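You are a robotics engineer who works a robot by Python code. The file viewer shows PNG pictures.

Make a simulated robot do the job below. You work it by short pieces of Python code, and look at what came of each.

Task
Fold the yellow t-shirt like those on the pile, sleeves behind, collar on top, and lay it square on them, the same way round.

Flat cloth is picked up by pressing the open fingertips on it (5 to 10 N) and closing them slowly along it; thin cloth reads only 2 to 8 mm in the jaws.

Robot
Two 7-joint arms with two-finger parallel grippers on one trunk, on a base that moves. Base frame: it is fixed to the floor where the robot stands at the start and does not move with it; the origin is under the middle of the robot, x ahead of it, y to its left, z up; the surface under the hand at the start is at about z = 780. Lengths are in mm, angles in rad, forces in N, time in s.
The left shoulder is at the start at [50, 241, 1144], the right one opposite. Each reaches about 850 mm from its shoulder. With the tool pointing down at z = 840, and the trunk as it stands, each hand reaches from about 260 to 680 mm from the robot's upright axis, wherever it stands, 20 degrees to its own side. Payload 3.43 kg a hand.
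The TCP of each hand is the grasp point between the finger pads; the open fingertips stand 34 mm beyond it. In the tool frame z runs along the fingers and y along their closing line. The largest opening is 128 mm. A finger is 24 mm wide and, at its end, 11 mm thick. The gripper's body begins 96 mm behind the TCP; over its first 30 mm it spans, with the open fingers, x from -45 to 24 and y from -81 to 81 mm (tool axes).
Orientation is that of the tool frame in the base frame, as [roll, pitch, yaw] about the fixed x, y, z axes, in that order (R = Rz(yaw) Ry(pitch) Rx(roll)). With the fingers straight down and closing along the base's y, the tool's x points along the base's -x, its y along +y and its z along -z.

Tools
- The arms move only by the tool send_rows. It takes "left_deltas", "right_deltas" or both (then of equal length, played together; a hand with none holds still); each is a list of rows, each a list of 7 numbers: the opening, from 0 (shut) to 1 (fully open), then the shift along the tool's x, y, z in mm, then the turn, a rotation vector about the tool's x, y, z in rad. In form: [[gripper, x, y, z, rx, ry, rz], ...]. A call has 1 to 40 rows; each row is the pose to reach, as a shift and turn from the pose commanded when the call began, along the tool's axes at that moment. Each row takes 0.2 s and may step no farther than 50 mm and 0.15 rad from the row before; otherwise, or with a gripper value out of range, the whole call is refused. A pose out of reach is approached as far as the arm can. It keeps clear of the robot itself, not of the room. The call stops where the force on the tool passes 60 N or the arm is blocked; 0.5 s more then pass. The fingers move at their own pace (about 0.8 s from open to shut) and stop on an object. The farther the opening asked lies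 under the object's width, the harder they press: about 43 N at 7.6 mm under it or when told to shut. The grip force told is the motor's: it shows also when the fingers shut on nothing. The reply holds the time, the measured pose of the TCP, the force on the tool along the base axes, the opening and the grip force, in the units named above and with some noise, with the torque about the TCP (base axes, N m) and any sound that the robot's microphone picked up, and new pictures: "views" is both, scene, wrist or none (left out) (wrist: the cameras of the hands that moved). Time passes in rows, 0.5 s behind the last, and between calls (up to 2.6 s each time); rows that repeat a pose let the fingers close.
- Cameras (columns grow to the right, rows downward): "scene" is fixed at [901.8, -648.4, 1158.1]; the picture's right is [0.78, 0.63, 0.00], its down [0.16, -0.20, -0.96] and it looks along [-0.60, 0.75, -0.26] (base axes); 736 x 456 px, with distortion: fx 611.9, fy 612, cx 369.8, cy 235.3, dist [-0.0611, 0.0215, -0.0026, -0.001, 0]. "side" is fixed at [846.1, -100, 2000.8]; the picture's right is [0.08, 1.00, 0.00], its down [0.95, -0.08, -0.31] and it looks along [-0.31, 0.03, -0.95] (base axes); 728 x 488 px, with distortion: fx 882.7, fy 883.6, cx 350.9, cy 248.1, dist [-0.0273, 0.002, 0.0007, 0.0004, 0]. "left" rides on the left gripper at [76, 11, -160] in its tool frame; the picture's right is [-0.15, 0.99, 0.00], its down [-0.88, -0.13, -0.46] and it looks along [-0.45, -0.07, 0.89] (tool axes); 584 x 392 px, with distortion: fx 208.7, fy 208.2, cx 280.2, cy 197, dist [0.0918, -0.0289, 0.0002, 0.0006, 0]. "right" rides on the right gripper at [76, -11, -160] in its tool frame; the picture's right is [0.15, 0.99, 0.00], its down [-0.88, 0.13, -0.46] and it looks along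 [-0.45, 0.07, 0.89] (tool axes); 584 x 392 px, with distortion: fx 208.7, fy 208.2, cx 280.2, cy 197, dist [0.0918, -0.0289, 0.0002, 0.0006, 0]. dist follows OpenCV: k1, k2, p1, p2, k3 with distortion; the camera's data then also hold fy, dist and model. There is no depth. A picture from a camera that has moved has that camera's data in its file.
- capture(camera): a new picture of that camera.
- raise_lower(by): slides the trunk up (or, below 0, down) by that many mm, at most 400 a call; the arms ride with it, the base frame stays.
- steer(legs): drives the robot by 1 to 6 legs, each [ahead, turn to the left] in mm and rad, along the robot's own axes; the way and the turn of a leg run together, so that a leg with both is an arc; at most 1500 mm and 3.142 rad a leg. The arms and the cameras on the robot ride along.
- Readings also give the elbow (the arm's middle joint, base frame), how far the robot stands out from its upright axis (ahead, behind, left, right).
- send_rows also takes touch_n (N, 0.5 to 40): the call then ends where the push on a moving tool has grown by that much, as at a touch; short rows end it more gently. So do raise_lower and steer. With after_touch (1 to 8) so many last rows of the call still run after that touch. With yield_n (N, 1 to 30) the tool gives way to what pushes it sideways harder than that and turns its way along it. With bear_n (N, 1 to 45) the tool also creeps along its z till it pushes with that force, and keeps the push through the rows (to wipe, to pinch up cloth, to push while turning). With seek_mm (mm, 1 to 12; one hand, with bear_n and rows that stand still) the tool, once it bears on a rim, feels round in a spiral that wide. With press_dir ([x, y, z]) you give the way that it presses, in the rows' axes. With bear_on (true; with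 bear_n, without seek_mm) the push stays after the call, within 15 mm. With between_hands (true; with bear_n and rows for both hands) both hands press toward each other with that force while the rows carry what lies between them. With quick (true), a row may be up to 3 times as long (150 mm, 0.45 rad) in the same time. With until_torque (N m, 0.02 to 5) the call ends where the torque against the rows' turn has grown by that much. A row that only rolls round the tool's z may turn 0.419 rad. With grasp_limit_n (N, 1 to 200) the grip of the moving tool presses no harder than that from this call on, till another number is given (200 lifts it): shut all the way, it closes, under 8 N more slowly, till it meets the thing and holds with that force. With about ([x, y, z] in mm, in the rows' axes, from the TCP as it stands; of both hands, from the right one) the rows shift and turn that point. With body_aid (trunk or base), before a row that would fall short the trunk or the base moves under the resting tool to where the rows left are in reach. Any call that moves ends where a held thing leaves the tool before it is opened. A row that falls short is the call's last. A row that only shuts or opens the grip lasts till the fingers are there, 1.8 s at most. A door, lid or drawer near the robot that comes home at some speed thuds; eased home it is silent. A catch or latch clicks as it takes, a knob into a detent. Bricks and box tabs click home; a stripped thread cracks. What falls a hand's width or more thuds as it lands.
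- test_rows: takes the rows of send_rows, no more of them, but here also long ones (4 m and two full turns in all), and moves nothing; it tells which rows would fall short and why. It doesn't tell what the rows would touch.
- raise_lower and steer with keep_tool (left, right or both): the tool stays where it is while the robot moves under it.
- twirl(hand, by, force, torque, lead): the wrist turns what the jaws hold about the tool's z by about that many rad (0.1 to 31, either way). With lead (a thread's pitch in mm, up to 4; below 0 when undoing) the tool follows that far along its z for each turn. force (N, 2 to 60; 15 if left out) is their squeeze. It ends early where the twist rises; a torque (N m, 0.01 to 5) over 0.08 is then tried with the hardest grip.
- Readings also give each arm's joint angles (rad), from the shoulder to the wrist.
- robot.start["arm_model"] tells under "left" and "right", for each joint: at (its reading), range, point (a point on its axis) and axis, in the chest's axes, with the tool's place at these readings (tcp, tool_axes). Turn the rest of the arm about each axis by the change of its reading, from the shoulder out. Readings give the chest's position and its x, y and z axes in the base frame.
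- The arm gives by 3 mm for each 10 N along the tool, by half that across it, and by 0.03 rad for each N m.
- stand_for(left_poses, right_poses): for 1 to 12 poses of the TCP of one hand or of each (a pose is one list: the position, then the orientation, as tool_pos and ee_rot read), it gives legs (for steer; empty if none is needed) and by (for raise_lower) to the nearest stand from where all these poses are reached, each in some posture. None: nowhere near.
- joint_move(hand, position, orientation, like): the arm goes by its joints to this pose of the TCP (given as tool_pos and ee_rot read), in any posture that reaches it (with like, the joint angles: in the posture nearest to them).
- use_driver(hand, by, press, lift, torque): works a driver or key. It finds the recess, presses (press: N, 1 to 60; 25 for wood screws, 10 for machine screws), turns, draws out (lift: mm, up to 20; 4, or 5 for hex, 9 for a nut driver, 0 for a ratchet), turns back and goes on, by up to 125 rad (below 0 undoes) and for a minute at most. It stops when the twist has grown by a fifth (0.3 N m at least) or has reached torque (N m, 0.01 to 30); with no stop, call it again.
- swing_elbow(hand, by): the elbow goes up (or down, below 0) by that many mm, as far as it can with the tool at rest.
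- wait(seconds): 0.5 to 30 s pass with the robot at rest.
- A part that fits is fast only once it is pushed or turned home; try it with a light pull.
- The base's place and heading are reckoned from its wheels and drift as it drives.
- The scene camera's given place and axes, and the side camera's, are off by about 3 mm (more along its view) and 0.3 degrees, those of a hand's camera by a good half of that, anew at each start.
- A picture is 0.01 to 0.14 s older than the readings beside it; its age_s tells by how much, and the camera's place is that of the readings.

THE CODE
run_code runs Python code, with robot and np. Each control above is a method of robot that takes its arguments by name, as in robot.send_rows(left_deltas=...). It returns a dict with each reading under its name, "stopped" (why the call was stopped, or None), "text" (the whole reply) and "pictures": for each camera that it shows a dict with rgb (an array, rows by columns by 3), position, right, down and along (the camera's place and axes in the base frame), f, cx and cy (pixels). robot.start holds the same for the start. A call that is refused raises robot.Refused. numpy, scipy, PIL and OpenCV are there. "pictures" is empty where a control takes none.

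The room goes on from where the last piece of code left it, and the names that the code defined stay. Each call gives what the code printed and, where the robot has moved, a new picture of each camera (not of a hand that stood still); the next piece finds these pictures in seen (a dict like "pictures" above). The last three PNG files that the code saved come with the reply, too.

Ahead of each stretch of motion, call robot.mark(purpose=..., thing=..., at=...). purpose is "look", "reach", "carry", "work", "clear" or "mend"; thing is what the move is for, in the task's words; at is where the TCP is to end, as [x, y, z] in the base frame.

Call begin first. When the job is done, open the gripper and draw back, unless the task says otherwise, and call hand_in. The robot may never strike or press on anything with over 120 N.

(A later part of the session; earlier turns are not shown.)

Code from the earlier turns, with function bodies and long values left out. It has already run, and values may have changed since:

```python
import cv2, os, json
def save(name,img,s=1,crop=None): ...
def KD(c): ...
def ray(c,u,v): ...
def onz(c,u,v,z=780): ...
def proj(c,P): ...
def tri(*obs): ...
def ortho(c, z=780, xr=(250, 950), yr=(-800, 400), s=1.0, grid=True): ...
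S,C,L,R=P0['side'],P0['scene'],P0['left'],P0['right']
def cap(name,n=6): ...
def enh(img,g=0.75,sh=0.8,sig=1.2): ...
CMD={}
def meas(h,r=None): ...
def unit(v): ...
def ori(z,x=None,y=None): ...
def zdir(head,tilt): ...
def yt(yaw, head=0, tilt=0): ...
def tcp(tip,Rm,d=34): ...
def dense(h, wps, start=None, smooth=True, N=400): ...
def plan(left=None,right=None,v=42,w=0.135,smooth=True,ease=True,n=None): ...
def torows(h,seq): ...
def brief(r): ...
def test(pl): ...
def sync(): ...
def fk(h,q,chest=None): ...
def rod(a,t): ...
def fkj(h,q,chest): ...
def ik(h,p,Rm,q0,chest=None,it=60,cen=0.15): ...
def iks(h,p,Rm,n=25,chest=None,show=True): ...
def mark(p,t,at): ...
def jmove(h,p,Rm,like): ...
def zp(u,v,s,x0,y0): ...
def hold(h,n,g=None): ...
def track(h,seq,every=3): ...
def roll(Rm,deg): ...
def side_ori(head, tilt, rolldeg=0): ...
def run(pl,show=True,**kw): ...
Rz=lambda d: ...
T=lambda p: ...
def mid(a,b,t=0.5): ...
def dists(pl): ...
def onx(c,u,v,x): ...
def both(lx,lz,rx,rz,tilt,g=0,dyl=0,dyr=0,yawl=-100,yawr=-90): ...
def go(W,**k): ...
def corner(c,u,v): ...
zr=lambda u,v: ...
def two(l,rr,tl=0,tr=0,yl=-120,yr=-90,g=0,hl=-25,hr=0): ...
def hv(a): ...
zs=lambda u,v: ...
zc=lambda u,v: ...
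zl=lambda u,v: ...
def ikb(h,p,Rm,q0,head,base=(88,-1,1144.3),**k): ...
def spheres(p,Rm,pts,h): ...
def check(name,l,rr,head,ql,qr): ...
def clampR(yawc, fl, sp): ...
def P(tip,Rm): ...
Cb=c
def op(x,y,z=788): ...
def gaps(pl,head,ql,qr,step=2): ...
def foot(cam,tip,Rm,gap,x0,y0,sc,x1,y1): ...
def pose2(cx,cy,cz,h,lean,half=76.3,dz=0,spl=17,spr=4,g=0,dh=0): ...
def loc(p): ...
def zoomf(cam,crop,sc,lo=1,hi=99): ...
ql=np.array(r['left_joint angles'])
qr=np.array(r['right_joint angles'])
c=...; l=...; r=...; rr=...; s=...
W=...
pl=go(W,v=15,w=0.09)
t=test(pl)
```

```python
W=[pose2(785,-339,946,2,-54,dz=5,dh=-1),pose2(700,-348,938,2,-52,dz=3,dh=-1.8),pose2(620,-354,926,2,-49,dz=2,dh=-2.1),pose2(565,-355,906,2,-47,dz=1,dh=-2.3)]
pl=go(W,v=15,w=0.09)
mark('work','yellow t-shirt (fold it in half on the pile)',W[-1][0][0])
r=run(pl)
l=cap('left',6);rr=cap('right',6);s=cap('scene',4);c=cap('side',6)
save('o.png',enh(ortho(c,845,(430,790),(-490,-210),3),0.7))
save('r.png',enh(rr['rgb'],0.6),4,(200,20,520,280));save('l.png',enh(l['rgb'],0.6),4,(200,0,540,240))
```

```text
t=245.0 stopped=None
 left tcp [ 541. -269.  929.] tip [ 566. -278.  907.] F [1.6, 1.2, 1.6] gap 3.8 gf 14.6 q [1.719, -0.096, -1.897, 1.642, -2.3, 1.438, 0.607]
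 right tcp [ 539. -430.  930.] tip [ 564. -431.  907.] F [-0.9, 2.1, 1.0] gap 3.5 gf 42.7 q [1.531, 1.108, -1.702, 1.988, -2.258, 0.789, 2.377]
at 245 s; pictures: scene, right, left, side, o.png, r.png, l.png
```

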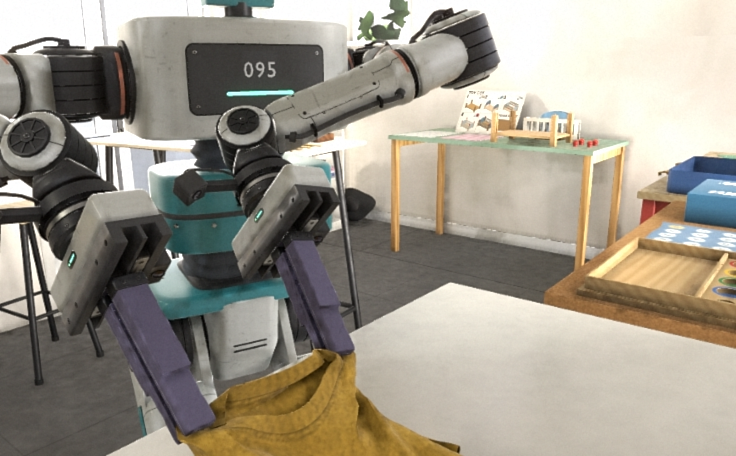

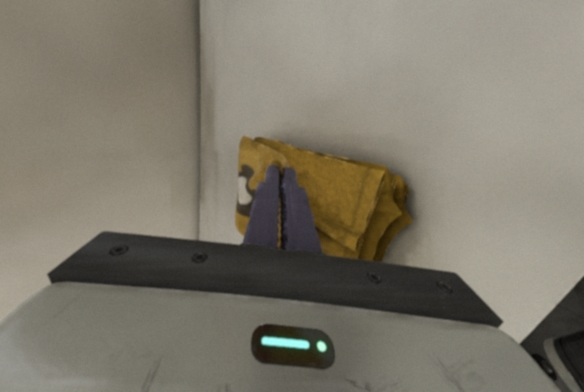

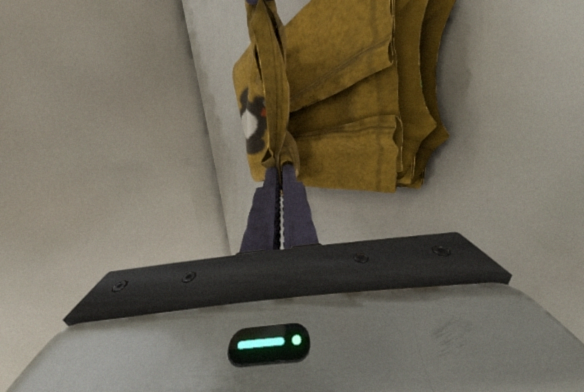

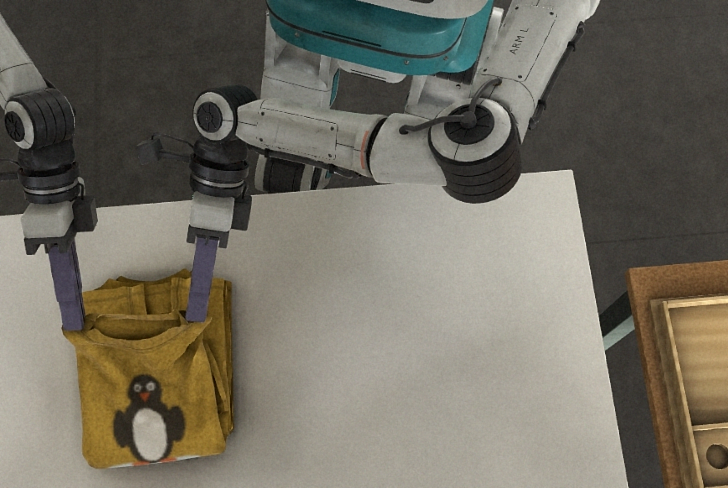

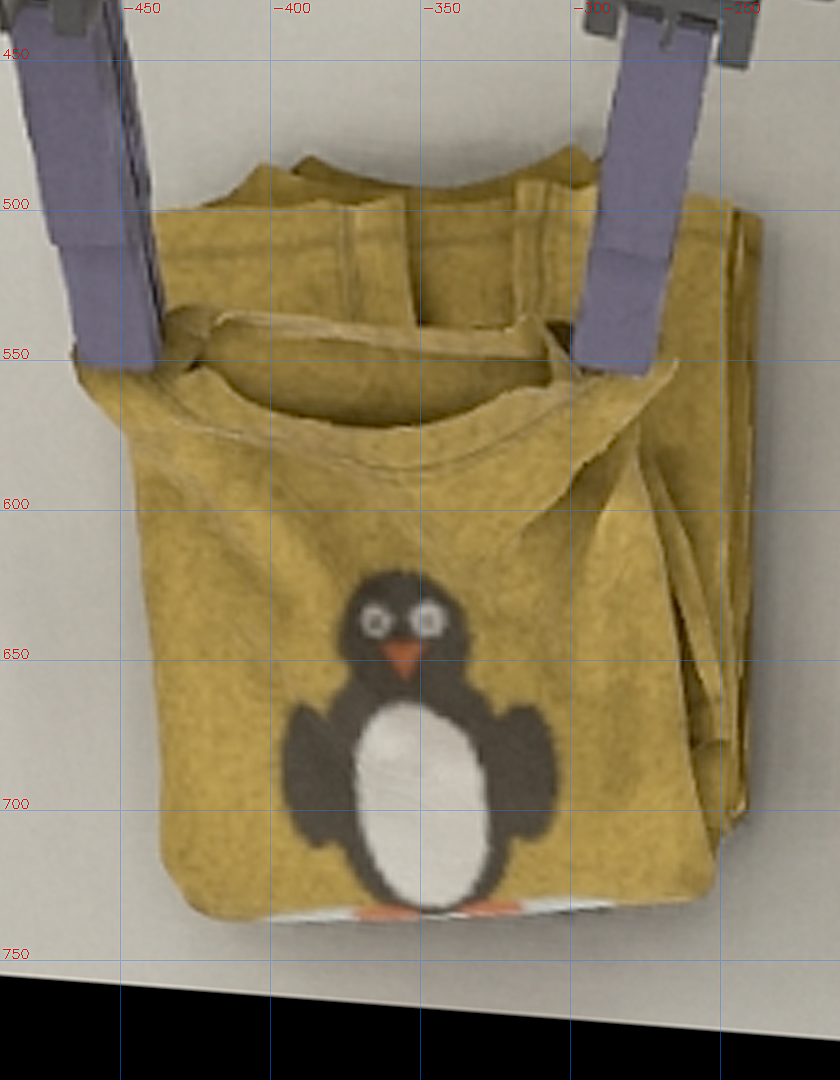

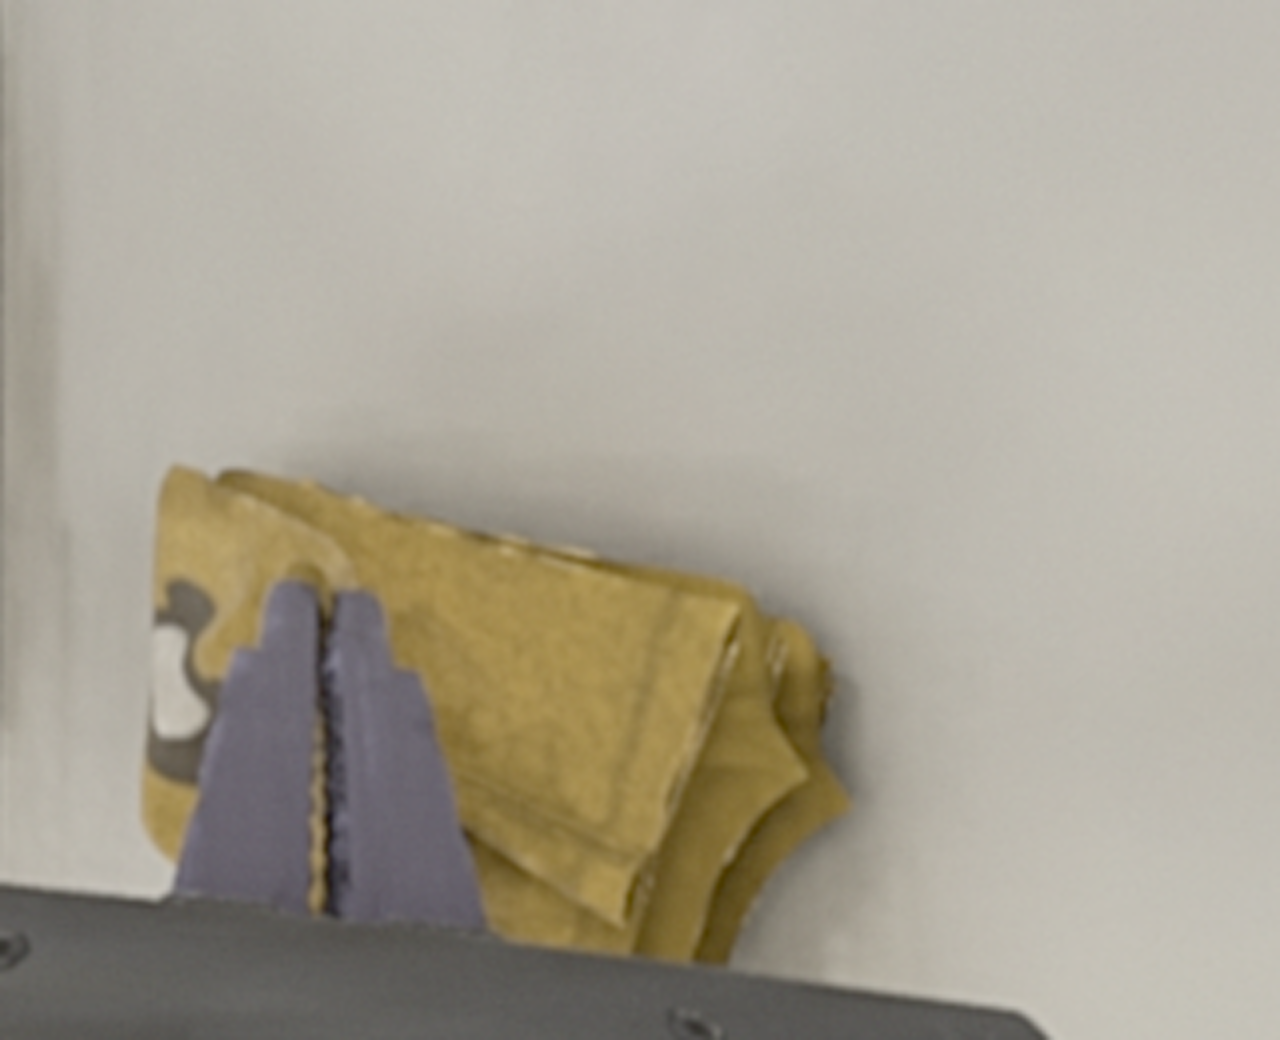

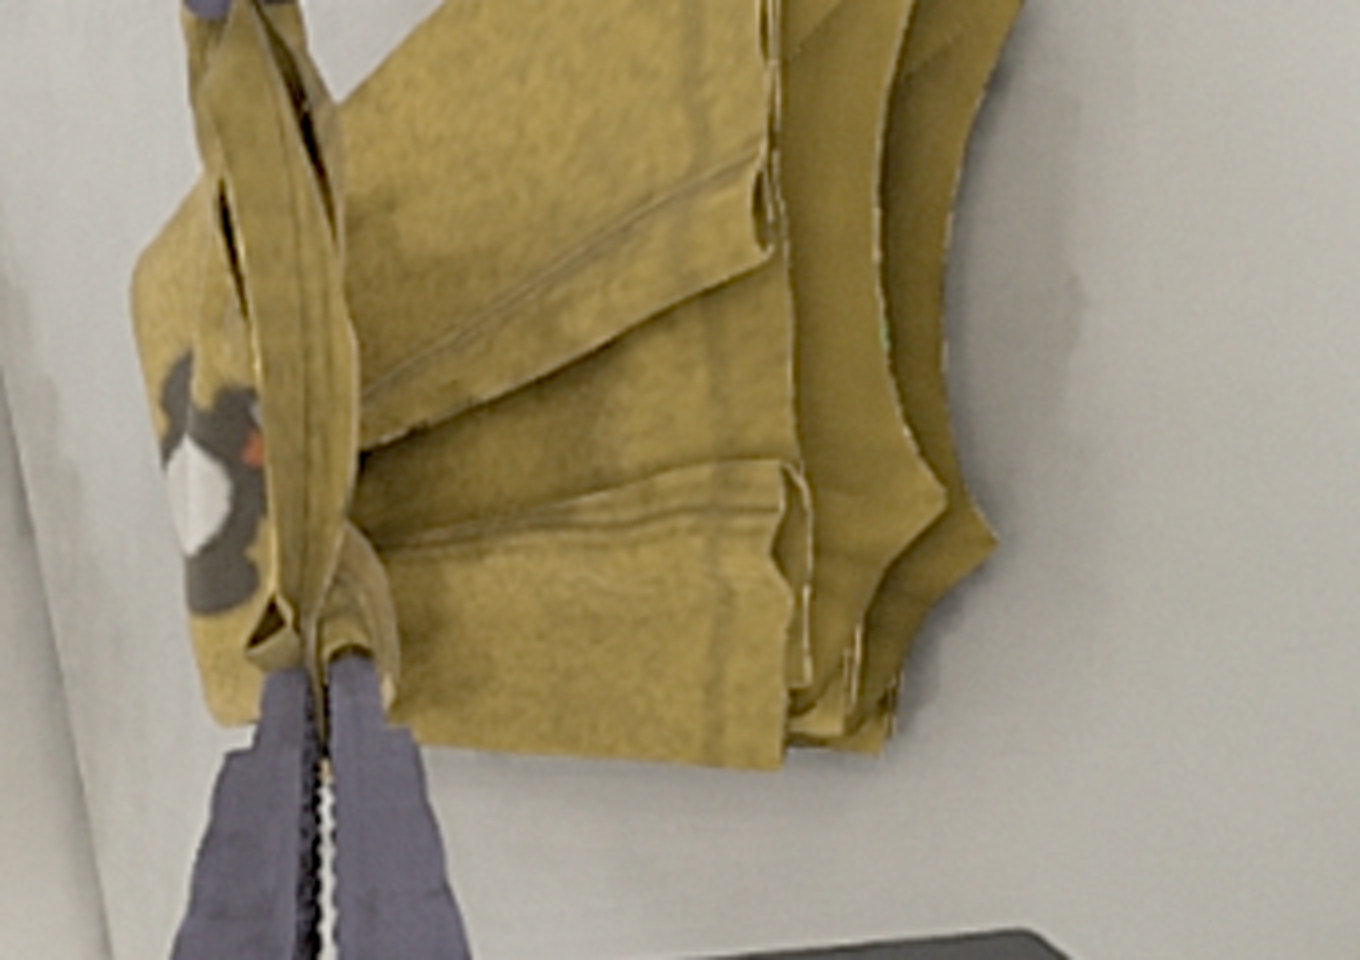

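```python
W=[pose2(532,-351,886,2,-46,dh=-2.0),pose2(512,-349,864,2,-45,dh=-1.5)]
pl=go(W,v=10,w=0.09)
mark('work','yellow t-shirt (fold it in half on the pile)',W[-1][0][0])
r=run(pl)
l=cap('left',6);rr=cap('right',6);s=cap('scene',4);c=cap('side',6)
save('o.png',enh(np.hstack([ortho(c,848,(430,760),(-490,-210),2.5),ortho(Cb,818,(430,760),(-490,-210),2.5)]),0.7))
save('s.png',enh(s['rgb'],0.7),4,(140,300,460,456));save('l.png',enh(l['rgb'],0.6),4,(170,0,470,240))
```

```text
t=247.2 stopped=None
 left tcp [ 488. -264.  888.] tip [ 511. -273.  865.] F [0.9, 0.4, 3.6] gap 3.8 gf 14.3 q [1.642, -0.169, -1.934, 1.705, -2.339, 1.51, 0.745]
 right tcp [ 488. -424.  888.] tip [ 512. -425.  864.] F [-0.6, 0.9, 1.6] gap 3.5 gf 43.8 q [1.463, 1.218, -1.765, 2.122, -2.407, 0.761, 2.47]
at 247 s; pictures: scene, right, left, side, o.png, s.png, l.png
```

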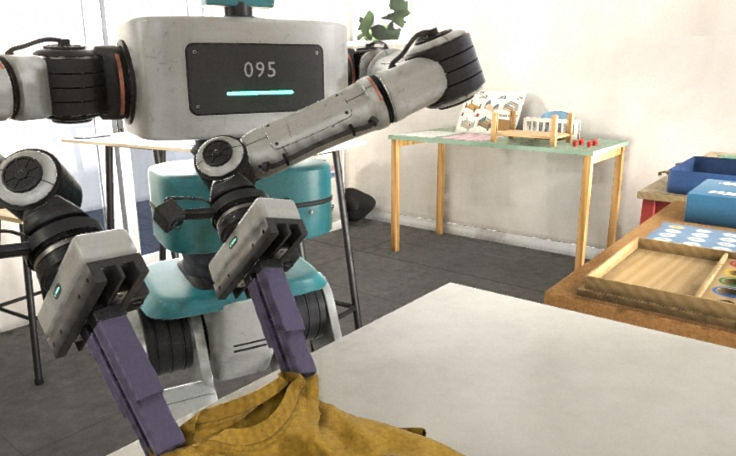

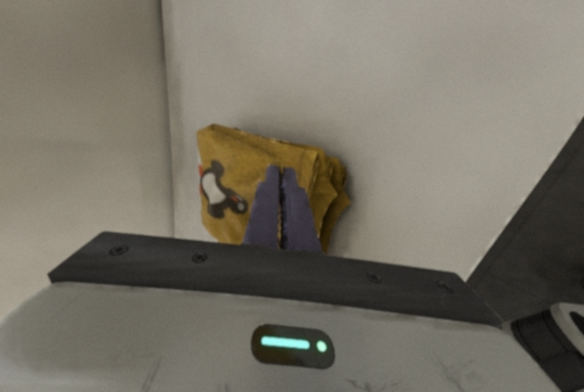

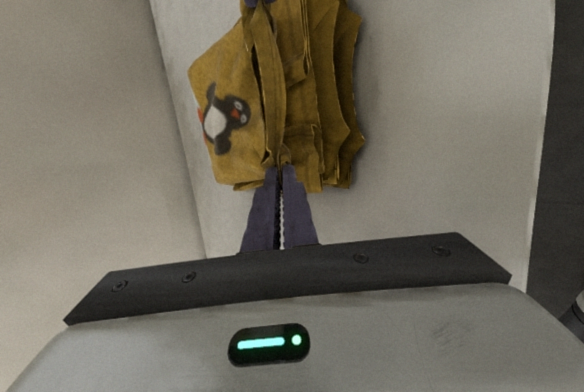

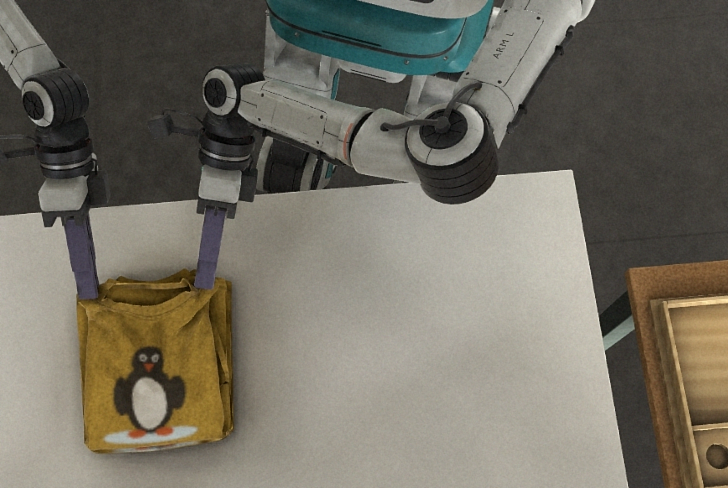

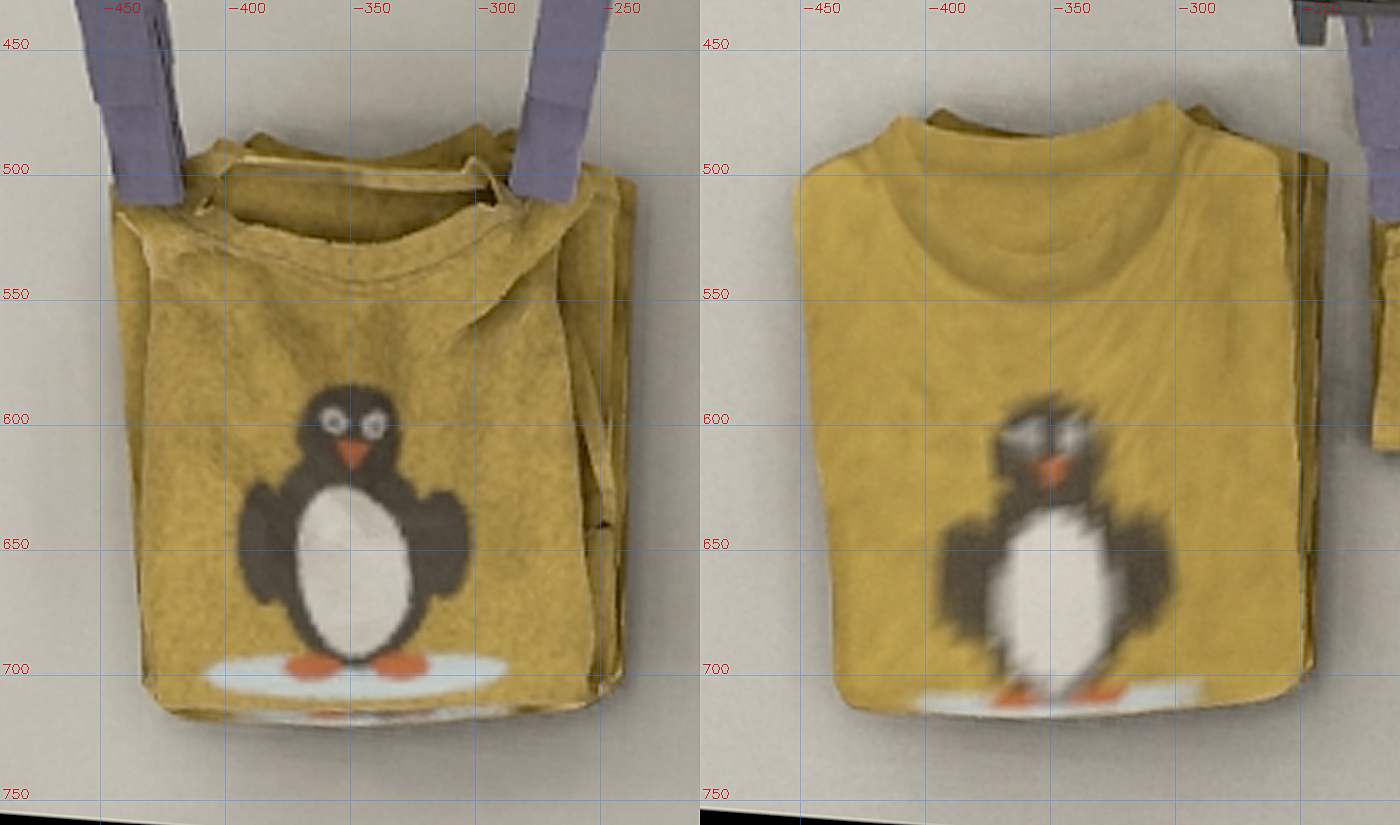

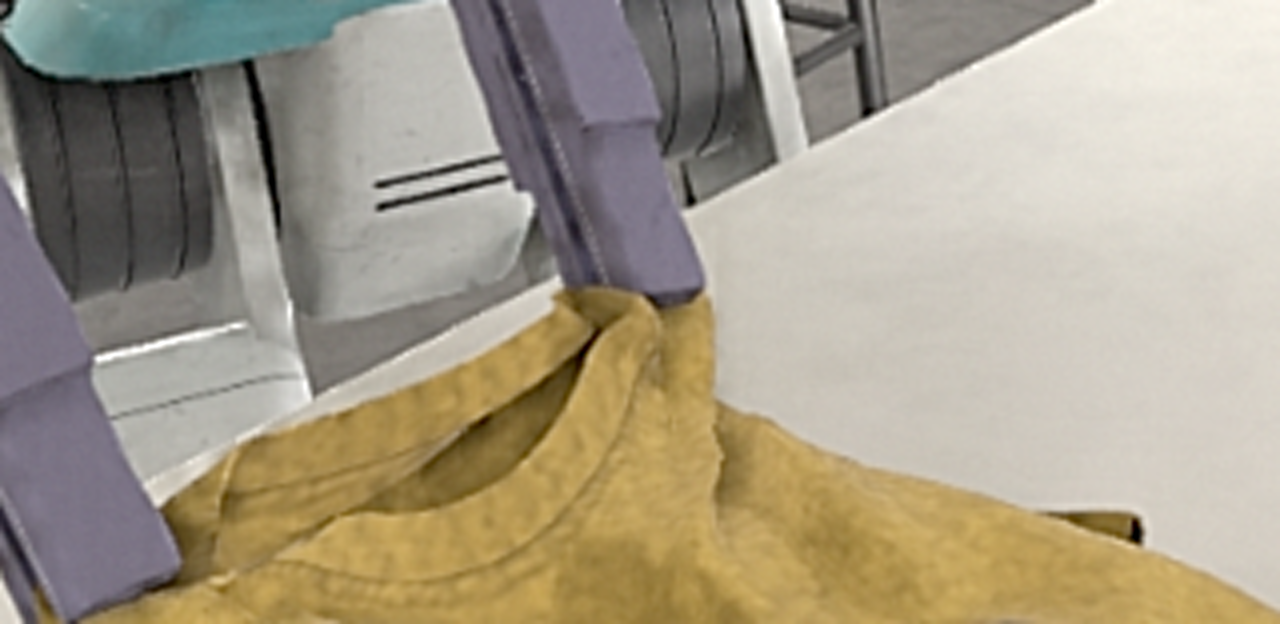

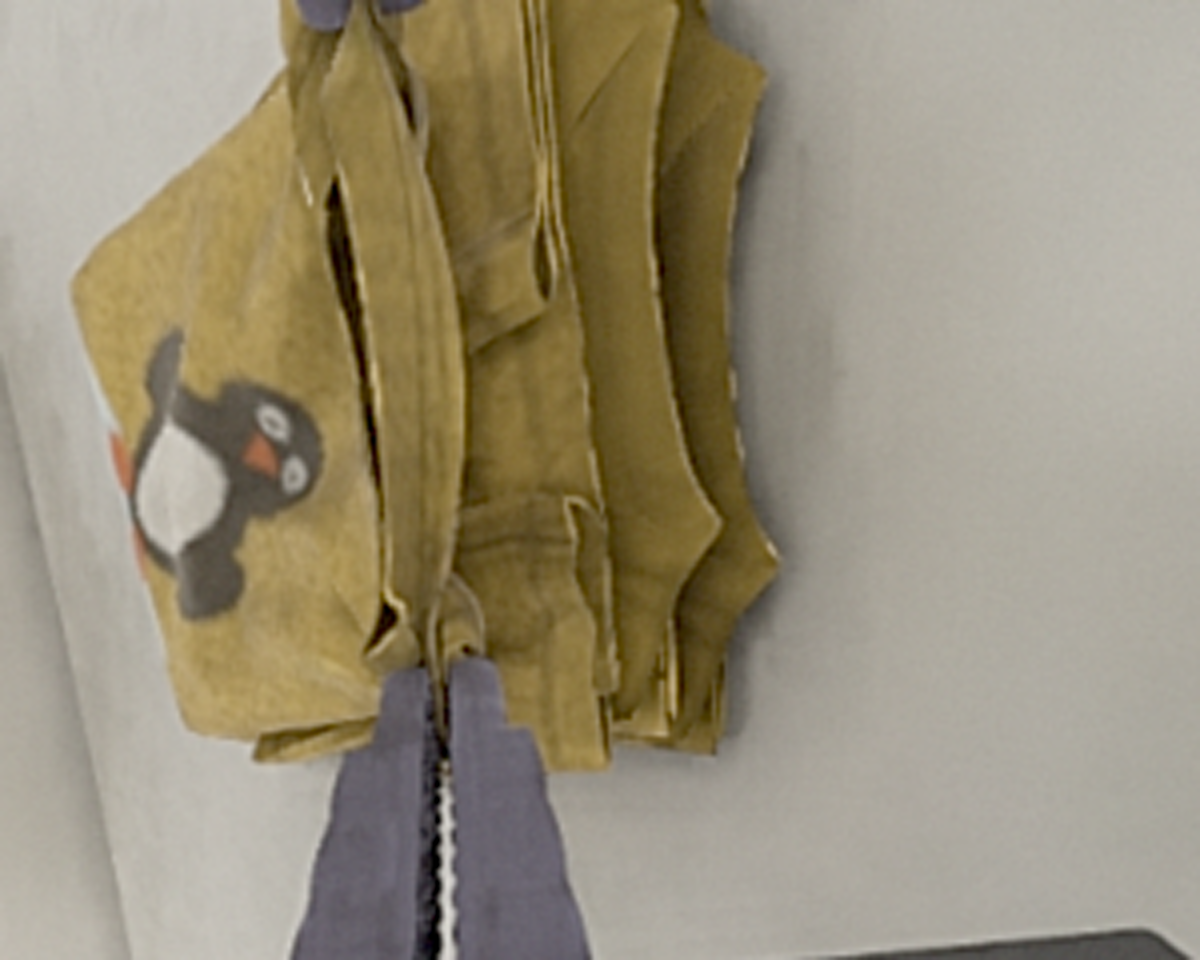

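```python
a,b=pose2(509,-349,853,2,-47,dh=-1.2)
pl=go([(a,b)],v=6,w=0.05)
mark('work','yellow t-shirt (set the shoulders down)',a[0])
def back(wp,d,g,up=0): return (wp[0]-d*wp[1][:,2]+[0,0,up],wp[1],g)
for h,wp in(('left',a),('right',b)):
    pl[h]+=[back(wp,0,0.13,1)]
t=test(pl)
r=run(pl)
mark('clear','yellow t-shirt',back(a,95,0.13,8)[0])
pl=plan(left=[back(a,30,0.13,1),back(a,95,0.13,8)],right=[back(b,30,0.13,1),back(b,95,0.13,8)],v=13)
t=test(pl)
if 'every row' in t['text']: r=run(pl)
l=cap('left',6);rr=cap('right',6);s=cap('scene',6);c=cap('side',8)
save('o.png',enh(np.hstack([ortho(c,845,(430,760),(-490,-210),2.5),ortho(Cb,818,(430,760),(-490,-210),2.5)]),0.7))
save('s.png',enh(s['rgb'],0.7),4,(140,300,460,456));save('l.png',enh(l['rgb'],0.6),5,(170,20,400,240))
```

```text
5 rows: every row is in reach
t=249.0 stopped=None
 left tcp [ 484. -264.  876.] tip [ 508. -273.  854.] F [0.0, 2.2, 3.0] gap 16.8 gf 0.2 q [1.62, -0.199, -1.972, 1.696, -2.382, 1.527, 0.784]
 right tcp [ 485. -424.  877.] tip [ 510. -425.  854.] F [-0.6, 2.0, 1.4] gap 16.5 gf 0.0 q [1.405, 1.23, -1.761, 2.129, -2.515, 0.724, 2.539]
9 rows: every row is in reach
t=251.4 stopped=None
 left tcp [ 416. -238.  946.] tip [ 441. -247.  923.] F [1.5, 1.9, 2.2] gap 16.8 gf 0.0 q [1.724, -0.232, -1.794, 1.911, -2.234, 1.765, 0.857]
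 right tcp [ 415. -420.  949.] tip [ 440. -421.  926.] F [-0.1, 1.0, 0.3] gap 16.5 gf 0.1 q [1.518, 1.508, -1.662, 2.403, -2.265, 0.84, 2.358]
at 251 s; pictures: scene, right, left, side, o.png, s.png, l.png
```

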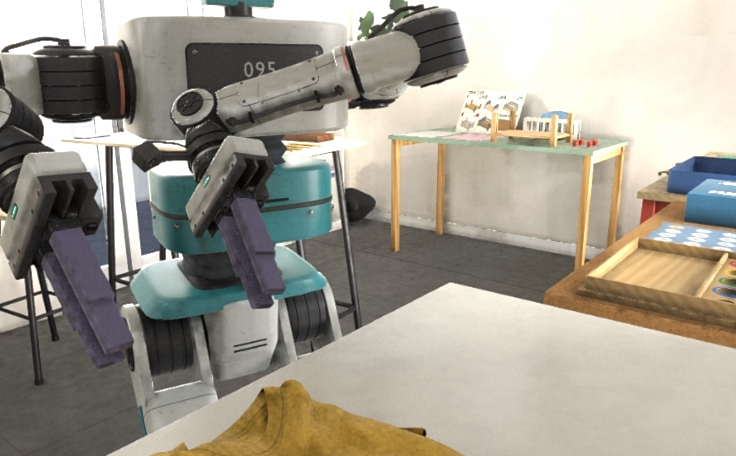

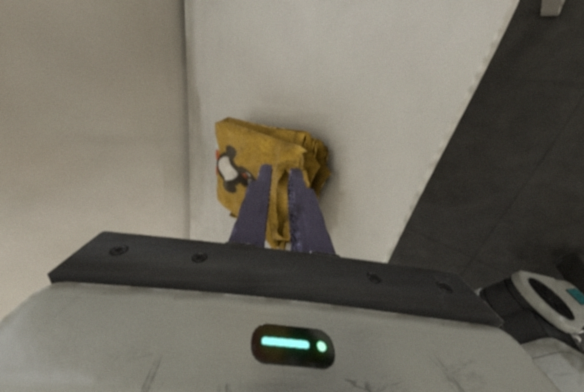

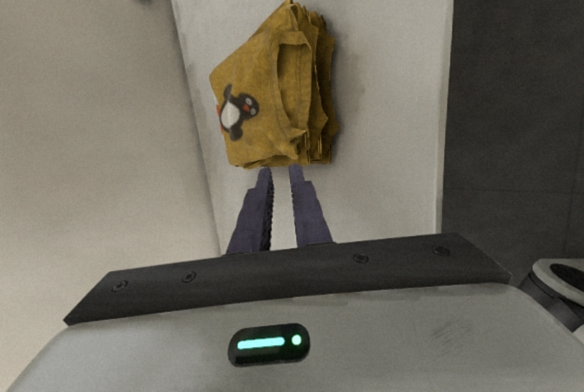

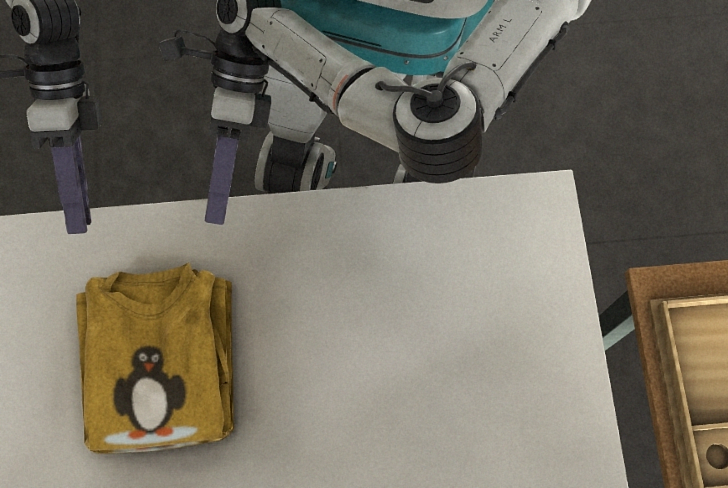

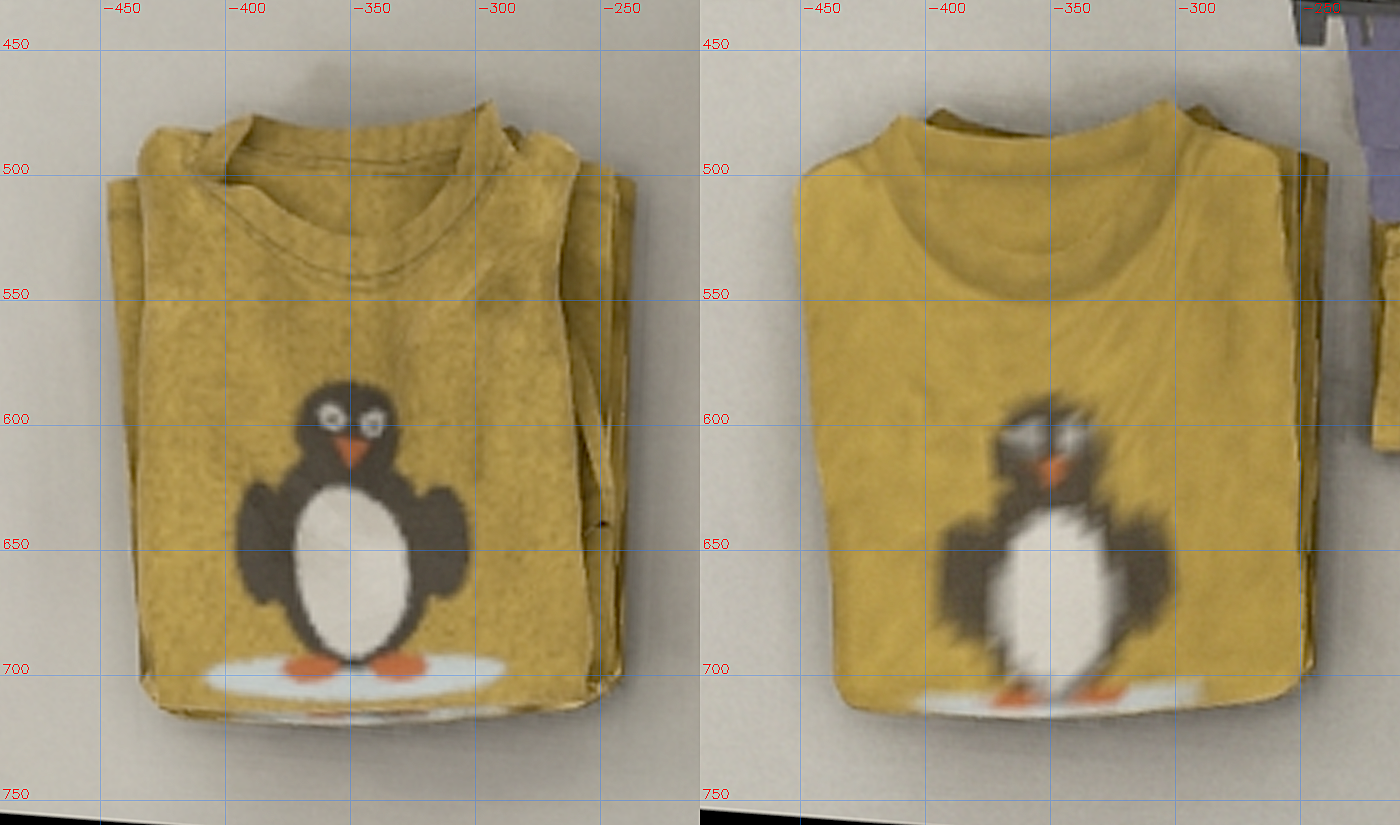

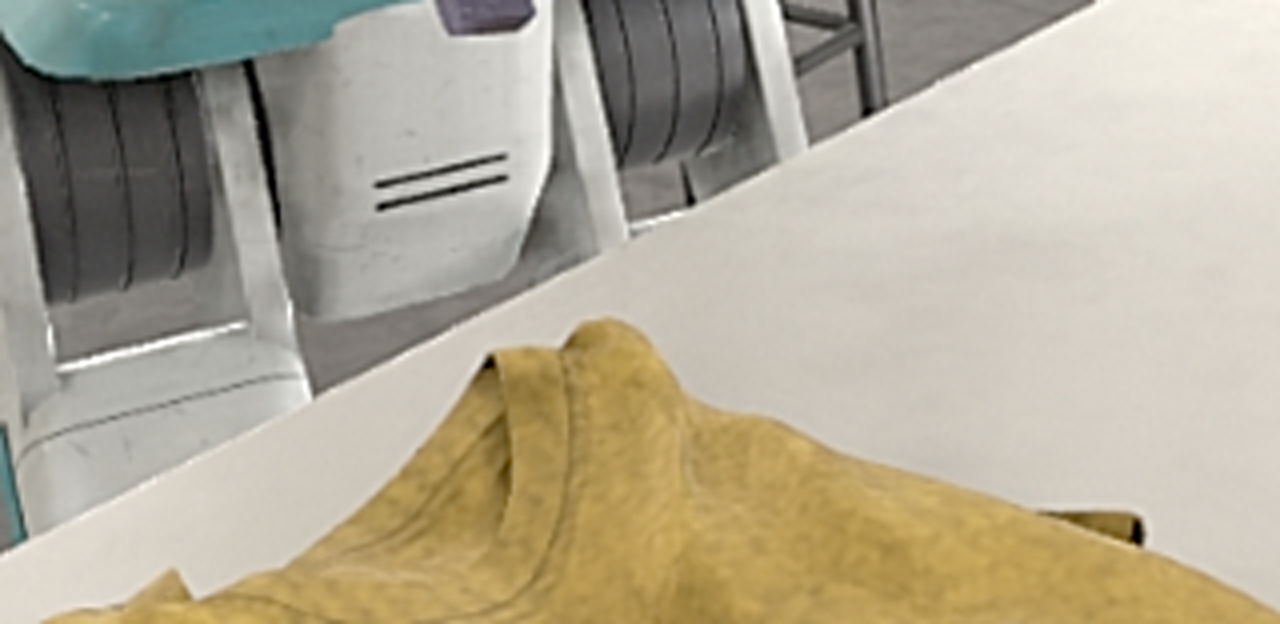

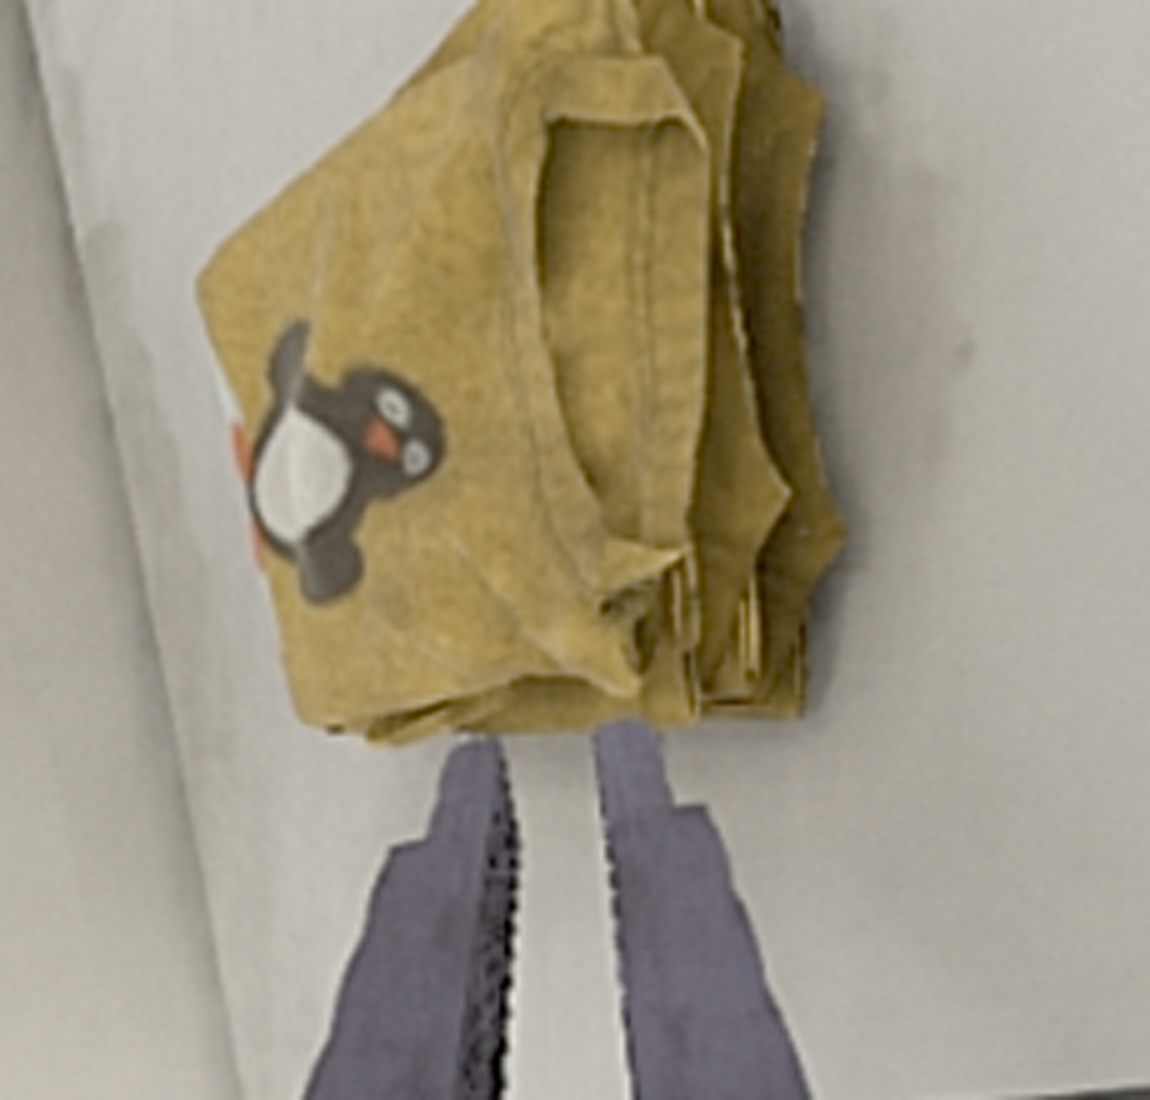

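```python
def oc(u,v,z=845): return op(430+v/2.5,-490+u/2.5,z)
Lz=lambda u,v:zp(u,v,5,170,20); Sz=lambda u,v:zp(u,v,4,140,300)
print('beak',tri((c,*oc(352,467)),(l,*Lz(362,440))))
print('eye',tri((c,*oc(332,417)),(l,*Lz(392,407))))
print('belly top',tri((c,*oc(348,486)),(l,*Lz(350,465))))
print('belly bottom',tri((c,*oc(354,660)),(l,*Lz(256,492))))
print('neck L',tri((c,*oc(490,101)),(l,*Lz(686,550)),(s,*Sz(490,354))))
print('neck R',tri((c,*oc(252,115)),(l,*Lz(690,122)),(s,*Sz(175,570))))
print('shoulder L',tri((c,*oc(572,150)),(l,*Lz(635,692)),(s,*Sz(620,320))))
print('cuff A',tri((c,*oc(608,526)),(l,*Lz(368,742)),(s,*Sz(1140,517))))
print('fold R',tri((c,*oc(157,705)),(l,*Lz(198,285))),'fold L',tri((c,*oc(592,690)),(l,*Lz(300,718))))
save('c.png',enh(c['rgb'],0.7),6,(60,250,250,465));save('r.png',enh(rr['rgb'],0.6),7,(200,100,350,260))
```

```text
beak (array([ 616.2, -352. ,  844.1]), [2.5, 2.5])
eye (array([ 596.2, -358.8,  843.6]), [1.2, 1.2])
belly top (array([ 624.7, -349.4,  845.8]), [1.3, 1.3])
belly bottom (array([ 694. , -350.1,  847.6]), [2.2, 2.2])
neck L (array([ 471.7, -292.3,  848.5]), [1.1, 3.7, 4.6])
neck R (array([ 472.5, -388.5,  835.8]), [3.0, 3.7, 5.3])
shoulder L (array([ 490.5, -260.3,  851.2]), [1.3, 1.9, 1.9])
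cuff A (array([ 640.8, -248. ,  848.1]), [1.6, 3.6, 2.4])
fold R (array([ 711.7, -429. ,  847.6]), [2.4, 2.4]) fold L (array([ 705.5, -258.3,  839.1]), [4.2, 4.2])
at 251 s; pictures: c.png, r.png
```

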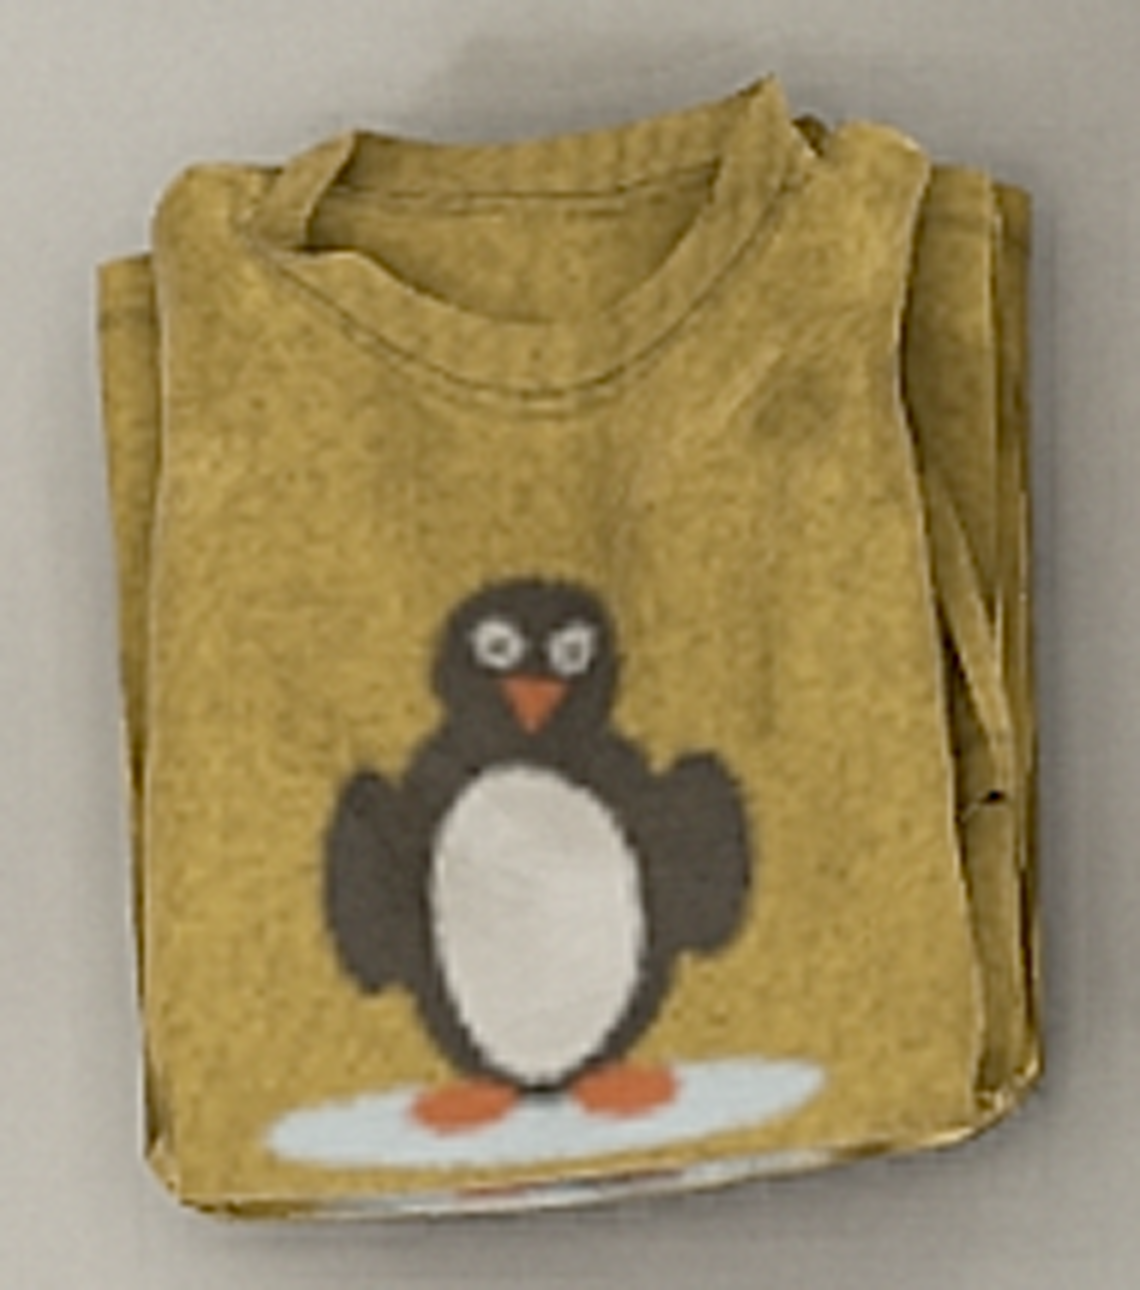

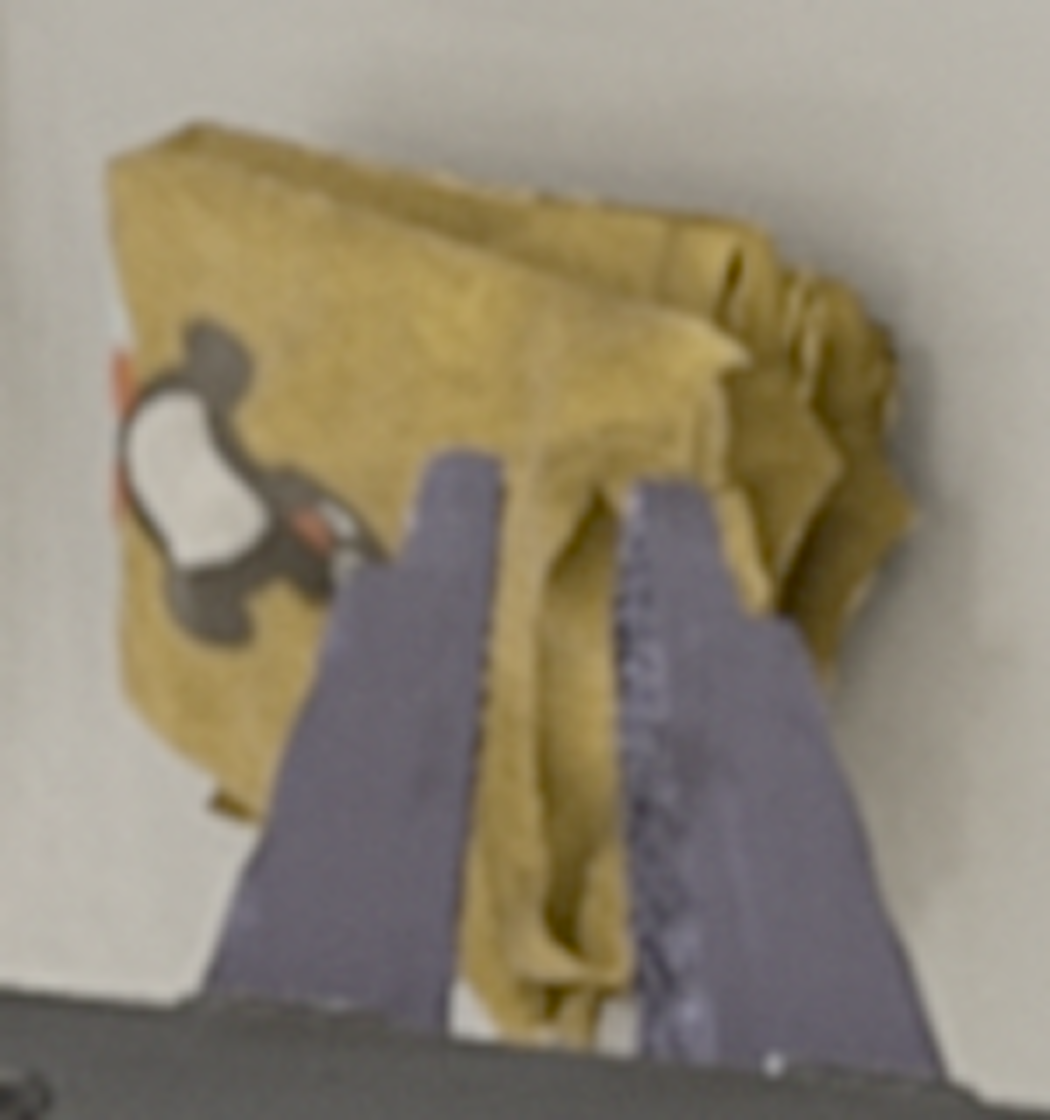

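```python
pl=plan(left=[(CMD['left'][0]+[0,15,85],CMD['left'][1],0.8)],right=[(CMD['right'][0]+[0,-15,85],CMD['right'][1],0.8)],v=22)
t=test(pl)
if 'every row' in t['text']:
    mark('clear','yellow t-shirt',pl['left'][-1][0])
    r=run(pl)
c=cap('side',8);s=cap('scene',4)
save('c.png',enh(np.hstack([cv2.resize(k['rgb'][240:480,50:270],None,fx=3,fy=3,interpolation=cv2.INTER_CUBIC) for k in(C,c)]),0.75))
```

```text
5 rows: every row is in reach
t=253.6 stopped=None
 left tcp [ 417. -224. 1030.] tip [ 441. -233. 1007.] F [1.8, 0.6, 1.5] gap 102.5 gf 0.0 q [1.977, -0.159, -1.651, 1.969, -1.984, 1.735, 0.806]
 right tcp [ 415. -434. 1034.] tip [ 440. -436. 1011.] F [-1.1, 1.4, -0.1] gap 102.3 gf 0.2 q [1.691, 1.524, -1.484, 2.36, -1.876, 1.018, 2.15]
Traceback (most recent call last):
  File "code96", line 7, in <module>
    save('c.png',enh(np.hstack([cv2.resize(k['rgb'][240:480,50:270],None,fx=3,fy=3,interpolation=cv2.INTER_CUBIC) for k in(C,c)]),0.75))
                     ~~~~~~~~~^^^^^^^^^^^^^^^^^^^^^^^^^^^^^^^^^^^^^^^^^^^^^^^^^^^^^^^^^^^^^^^^^^^^^^^^^^^^^^^^^^^^^^^^^^^^^^^^^^^
ValueError: all the input array dimensions except for the concatenation axis must match exactly, but along dimension 0, the array at index 0 has size 648 and the array at index 1 has size 720
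at 254 s; pictures: scene, right, left, side
```

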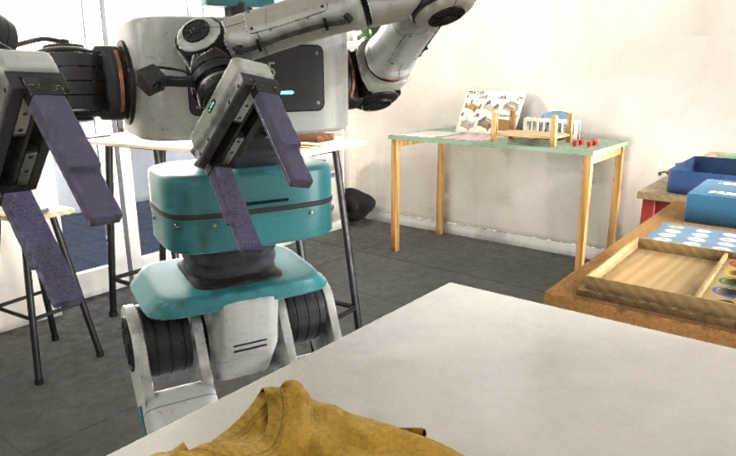

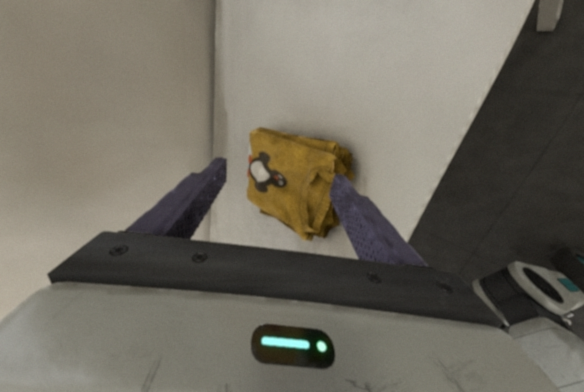

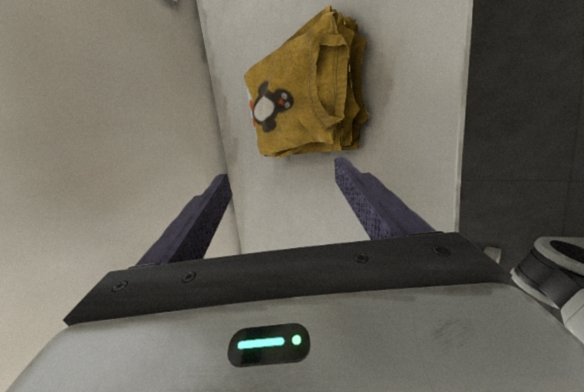

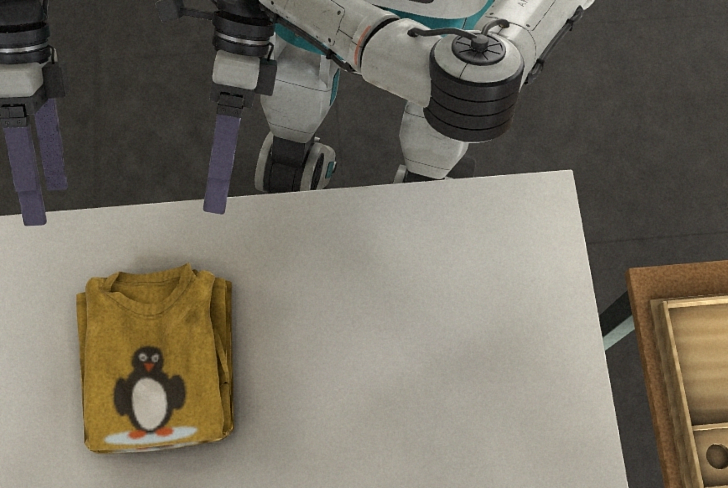

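```python
save('c.png',enh(np.hstack([cv2.resize(k['rgb'][240:480,50:270],None,fx=3,fy=3,interpolation=cv2.INTER_CUBIC) for k in(robot.start['pictures']['side'],c)]),0.75))
```

```text
at 254 s; pictures: c.png
```

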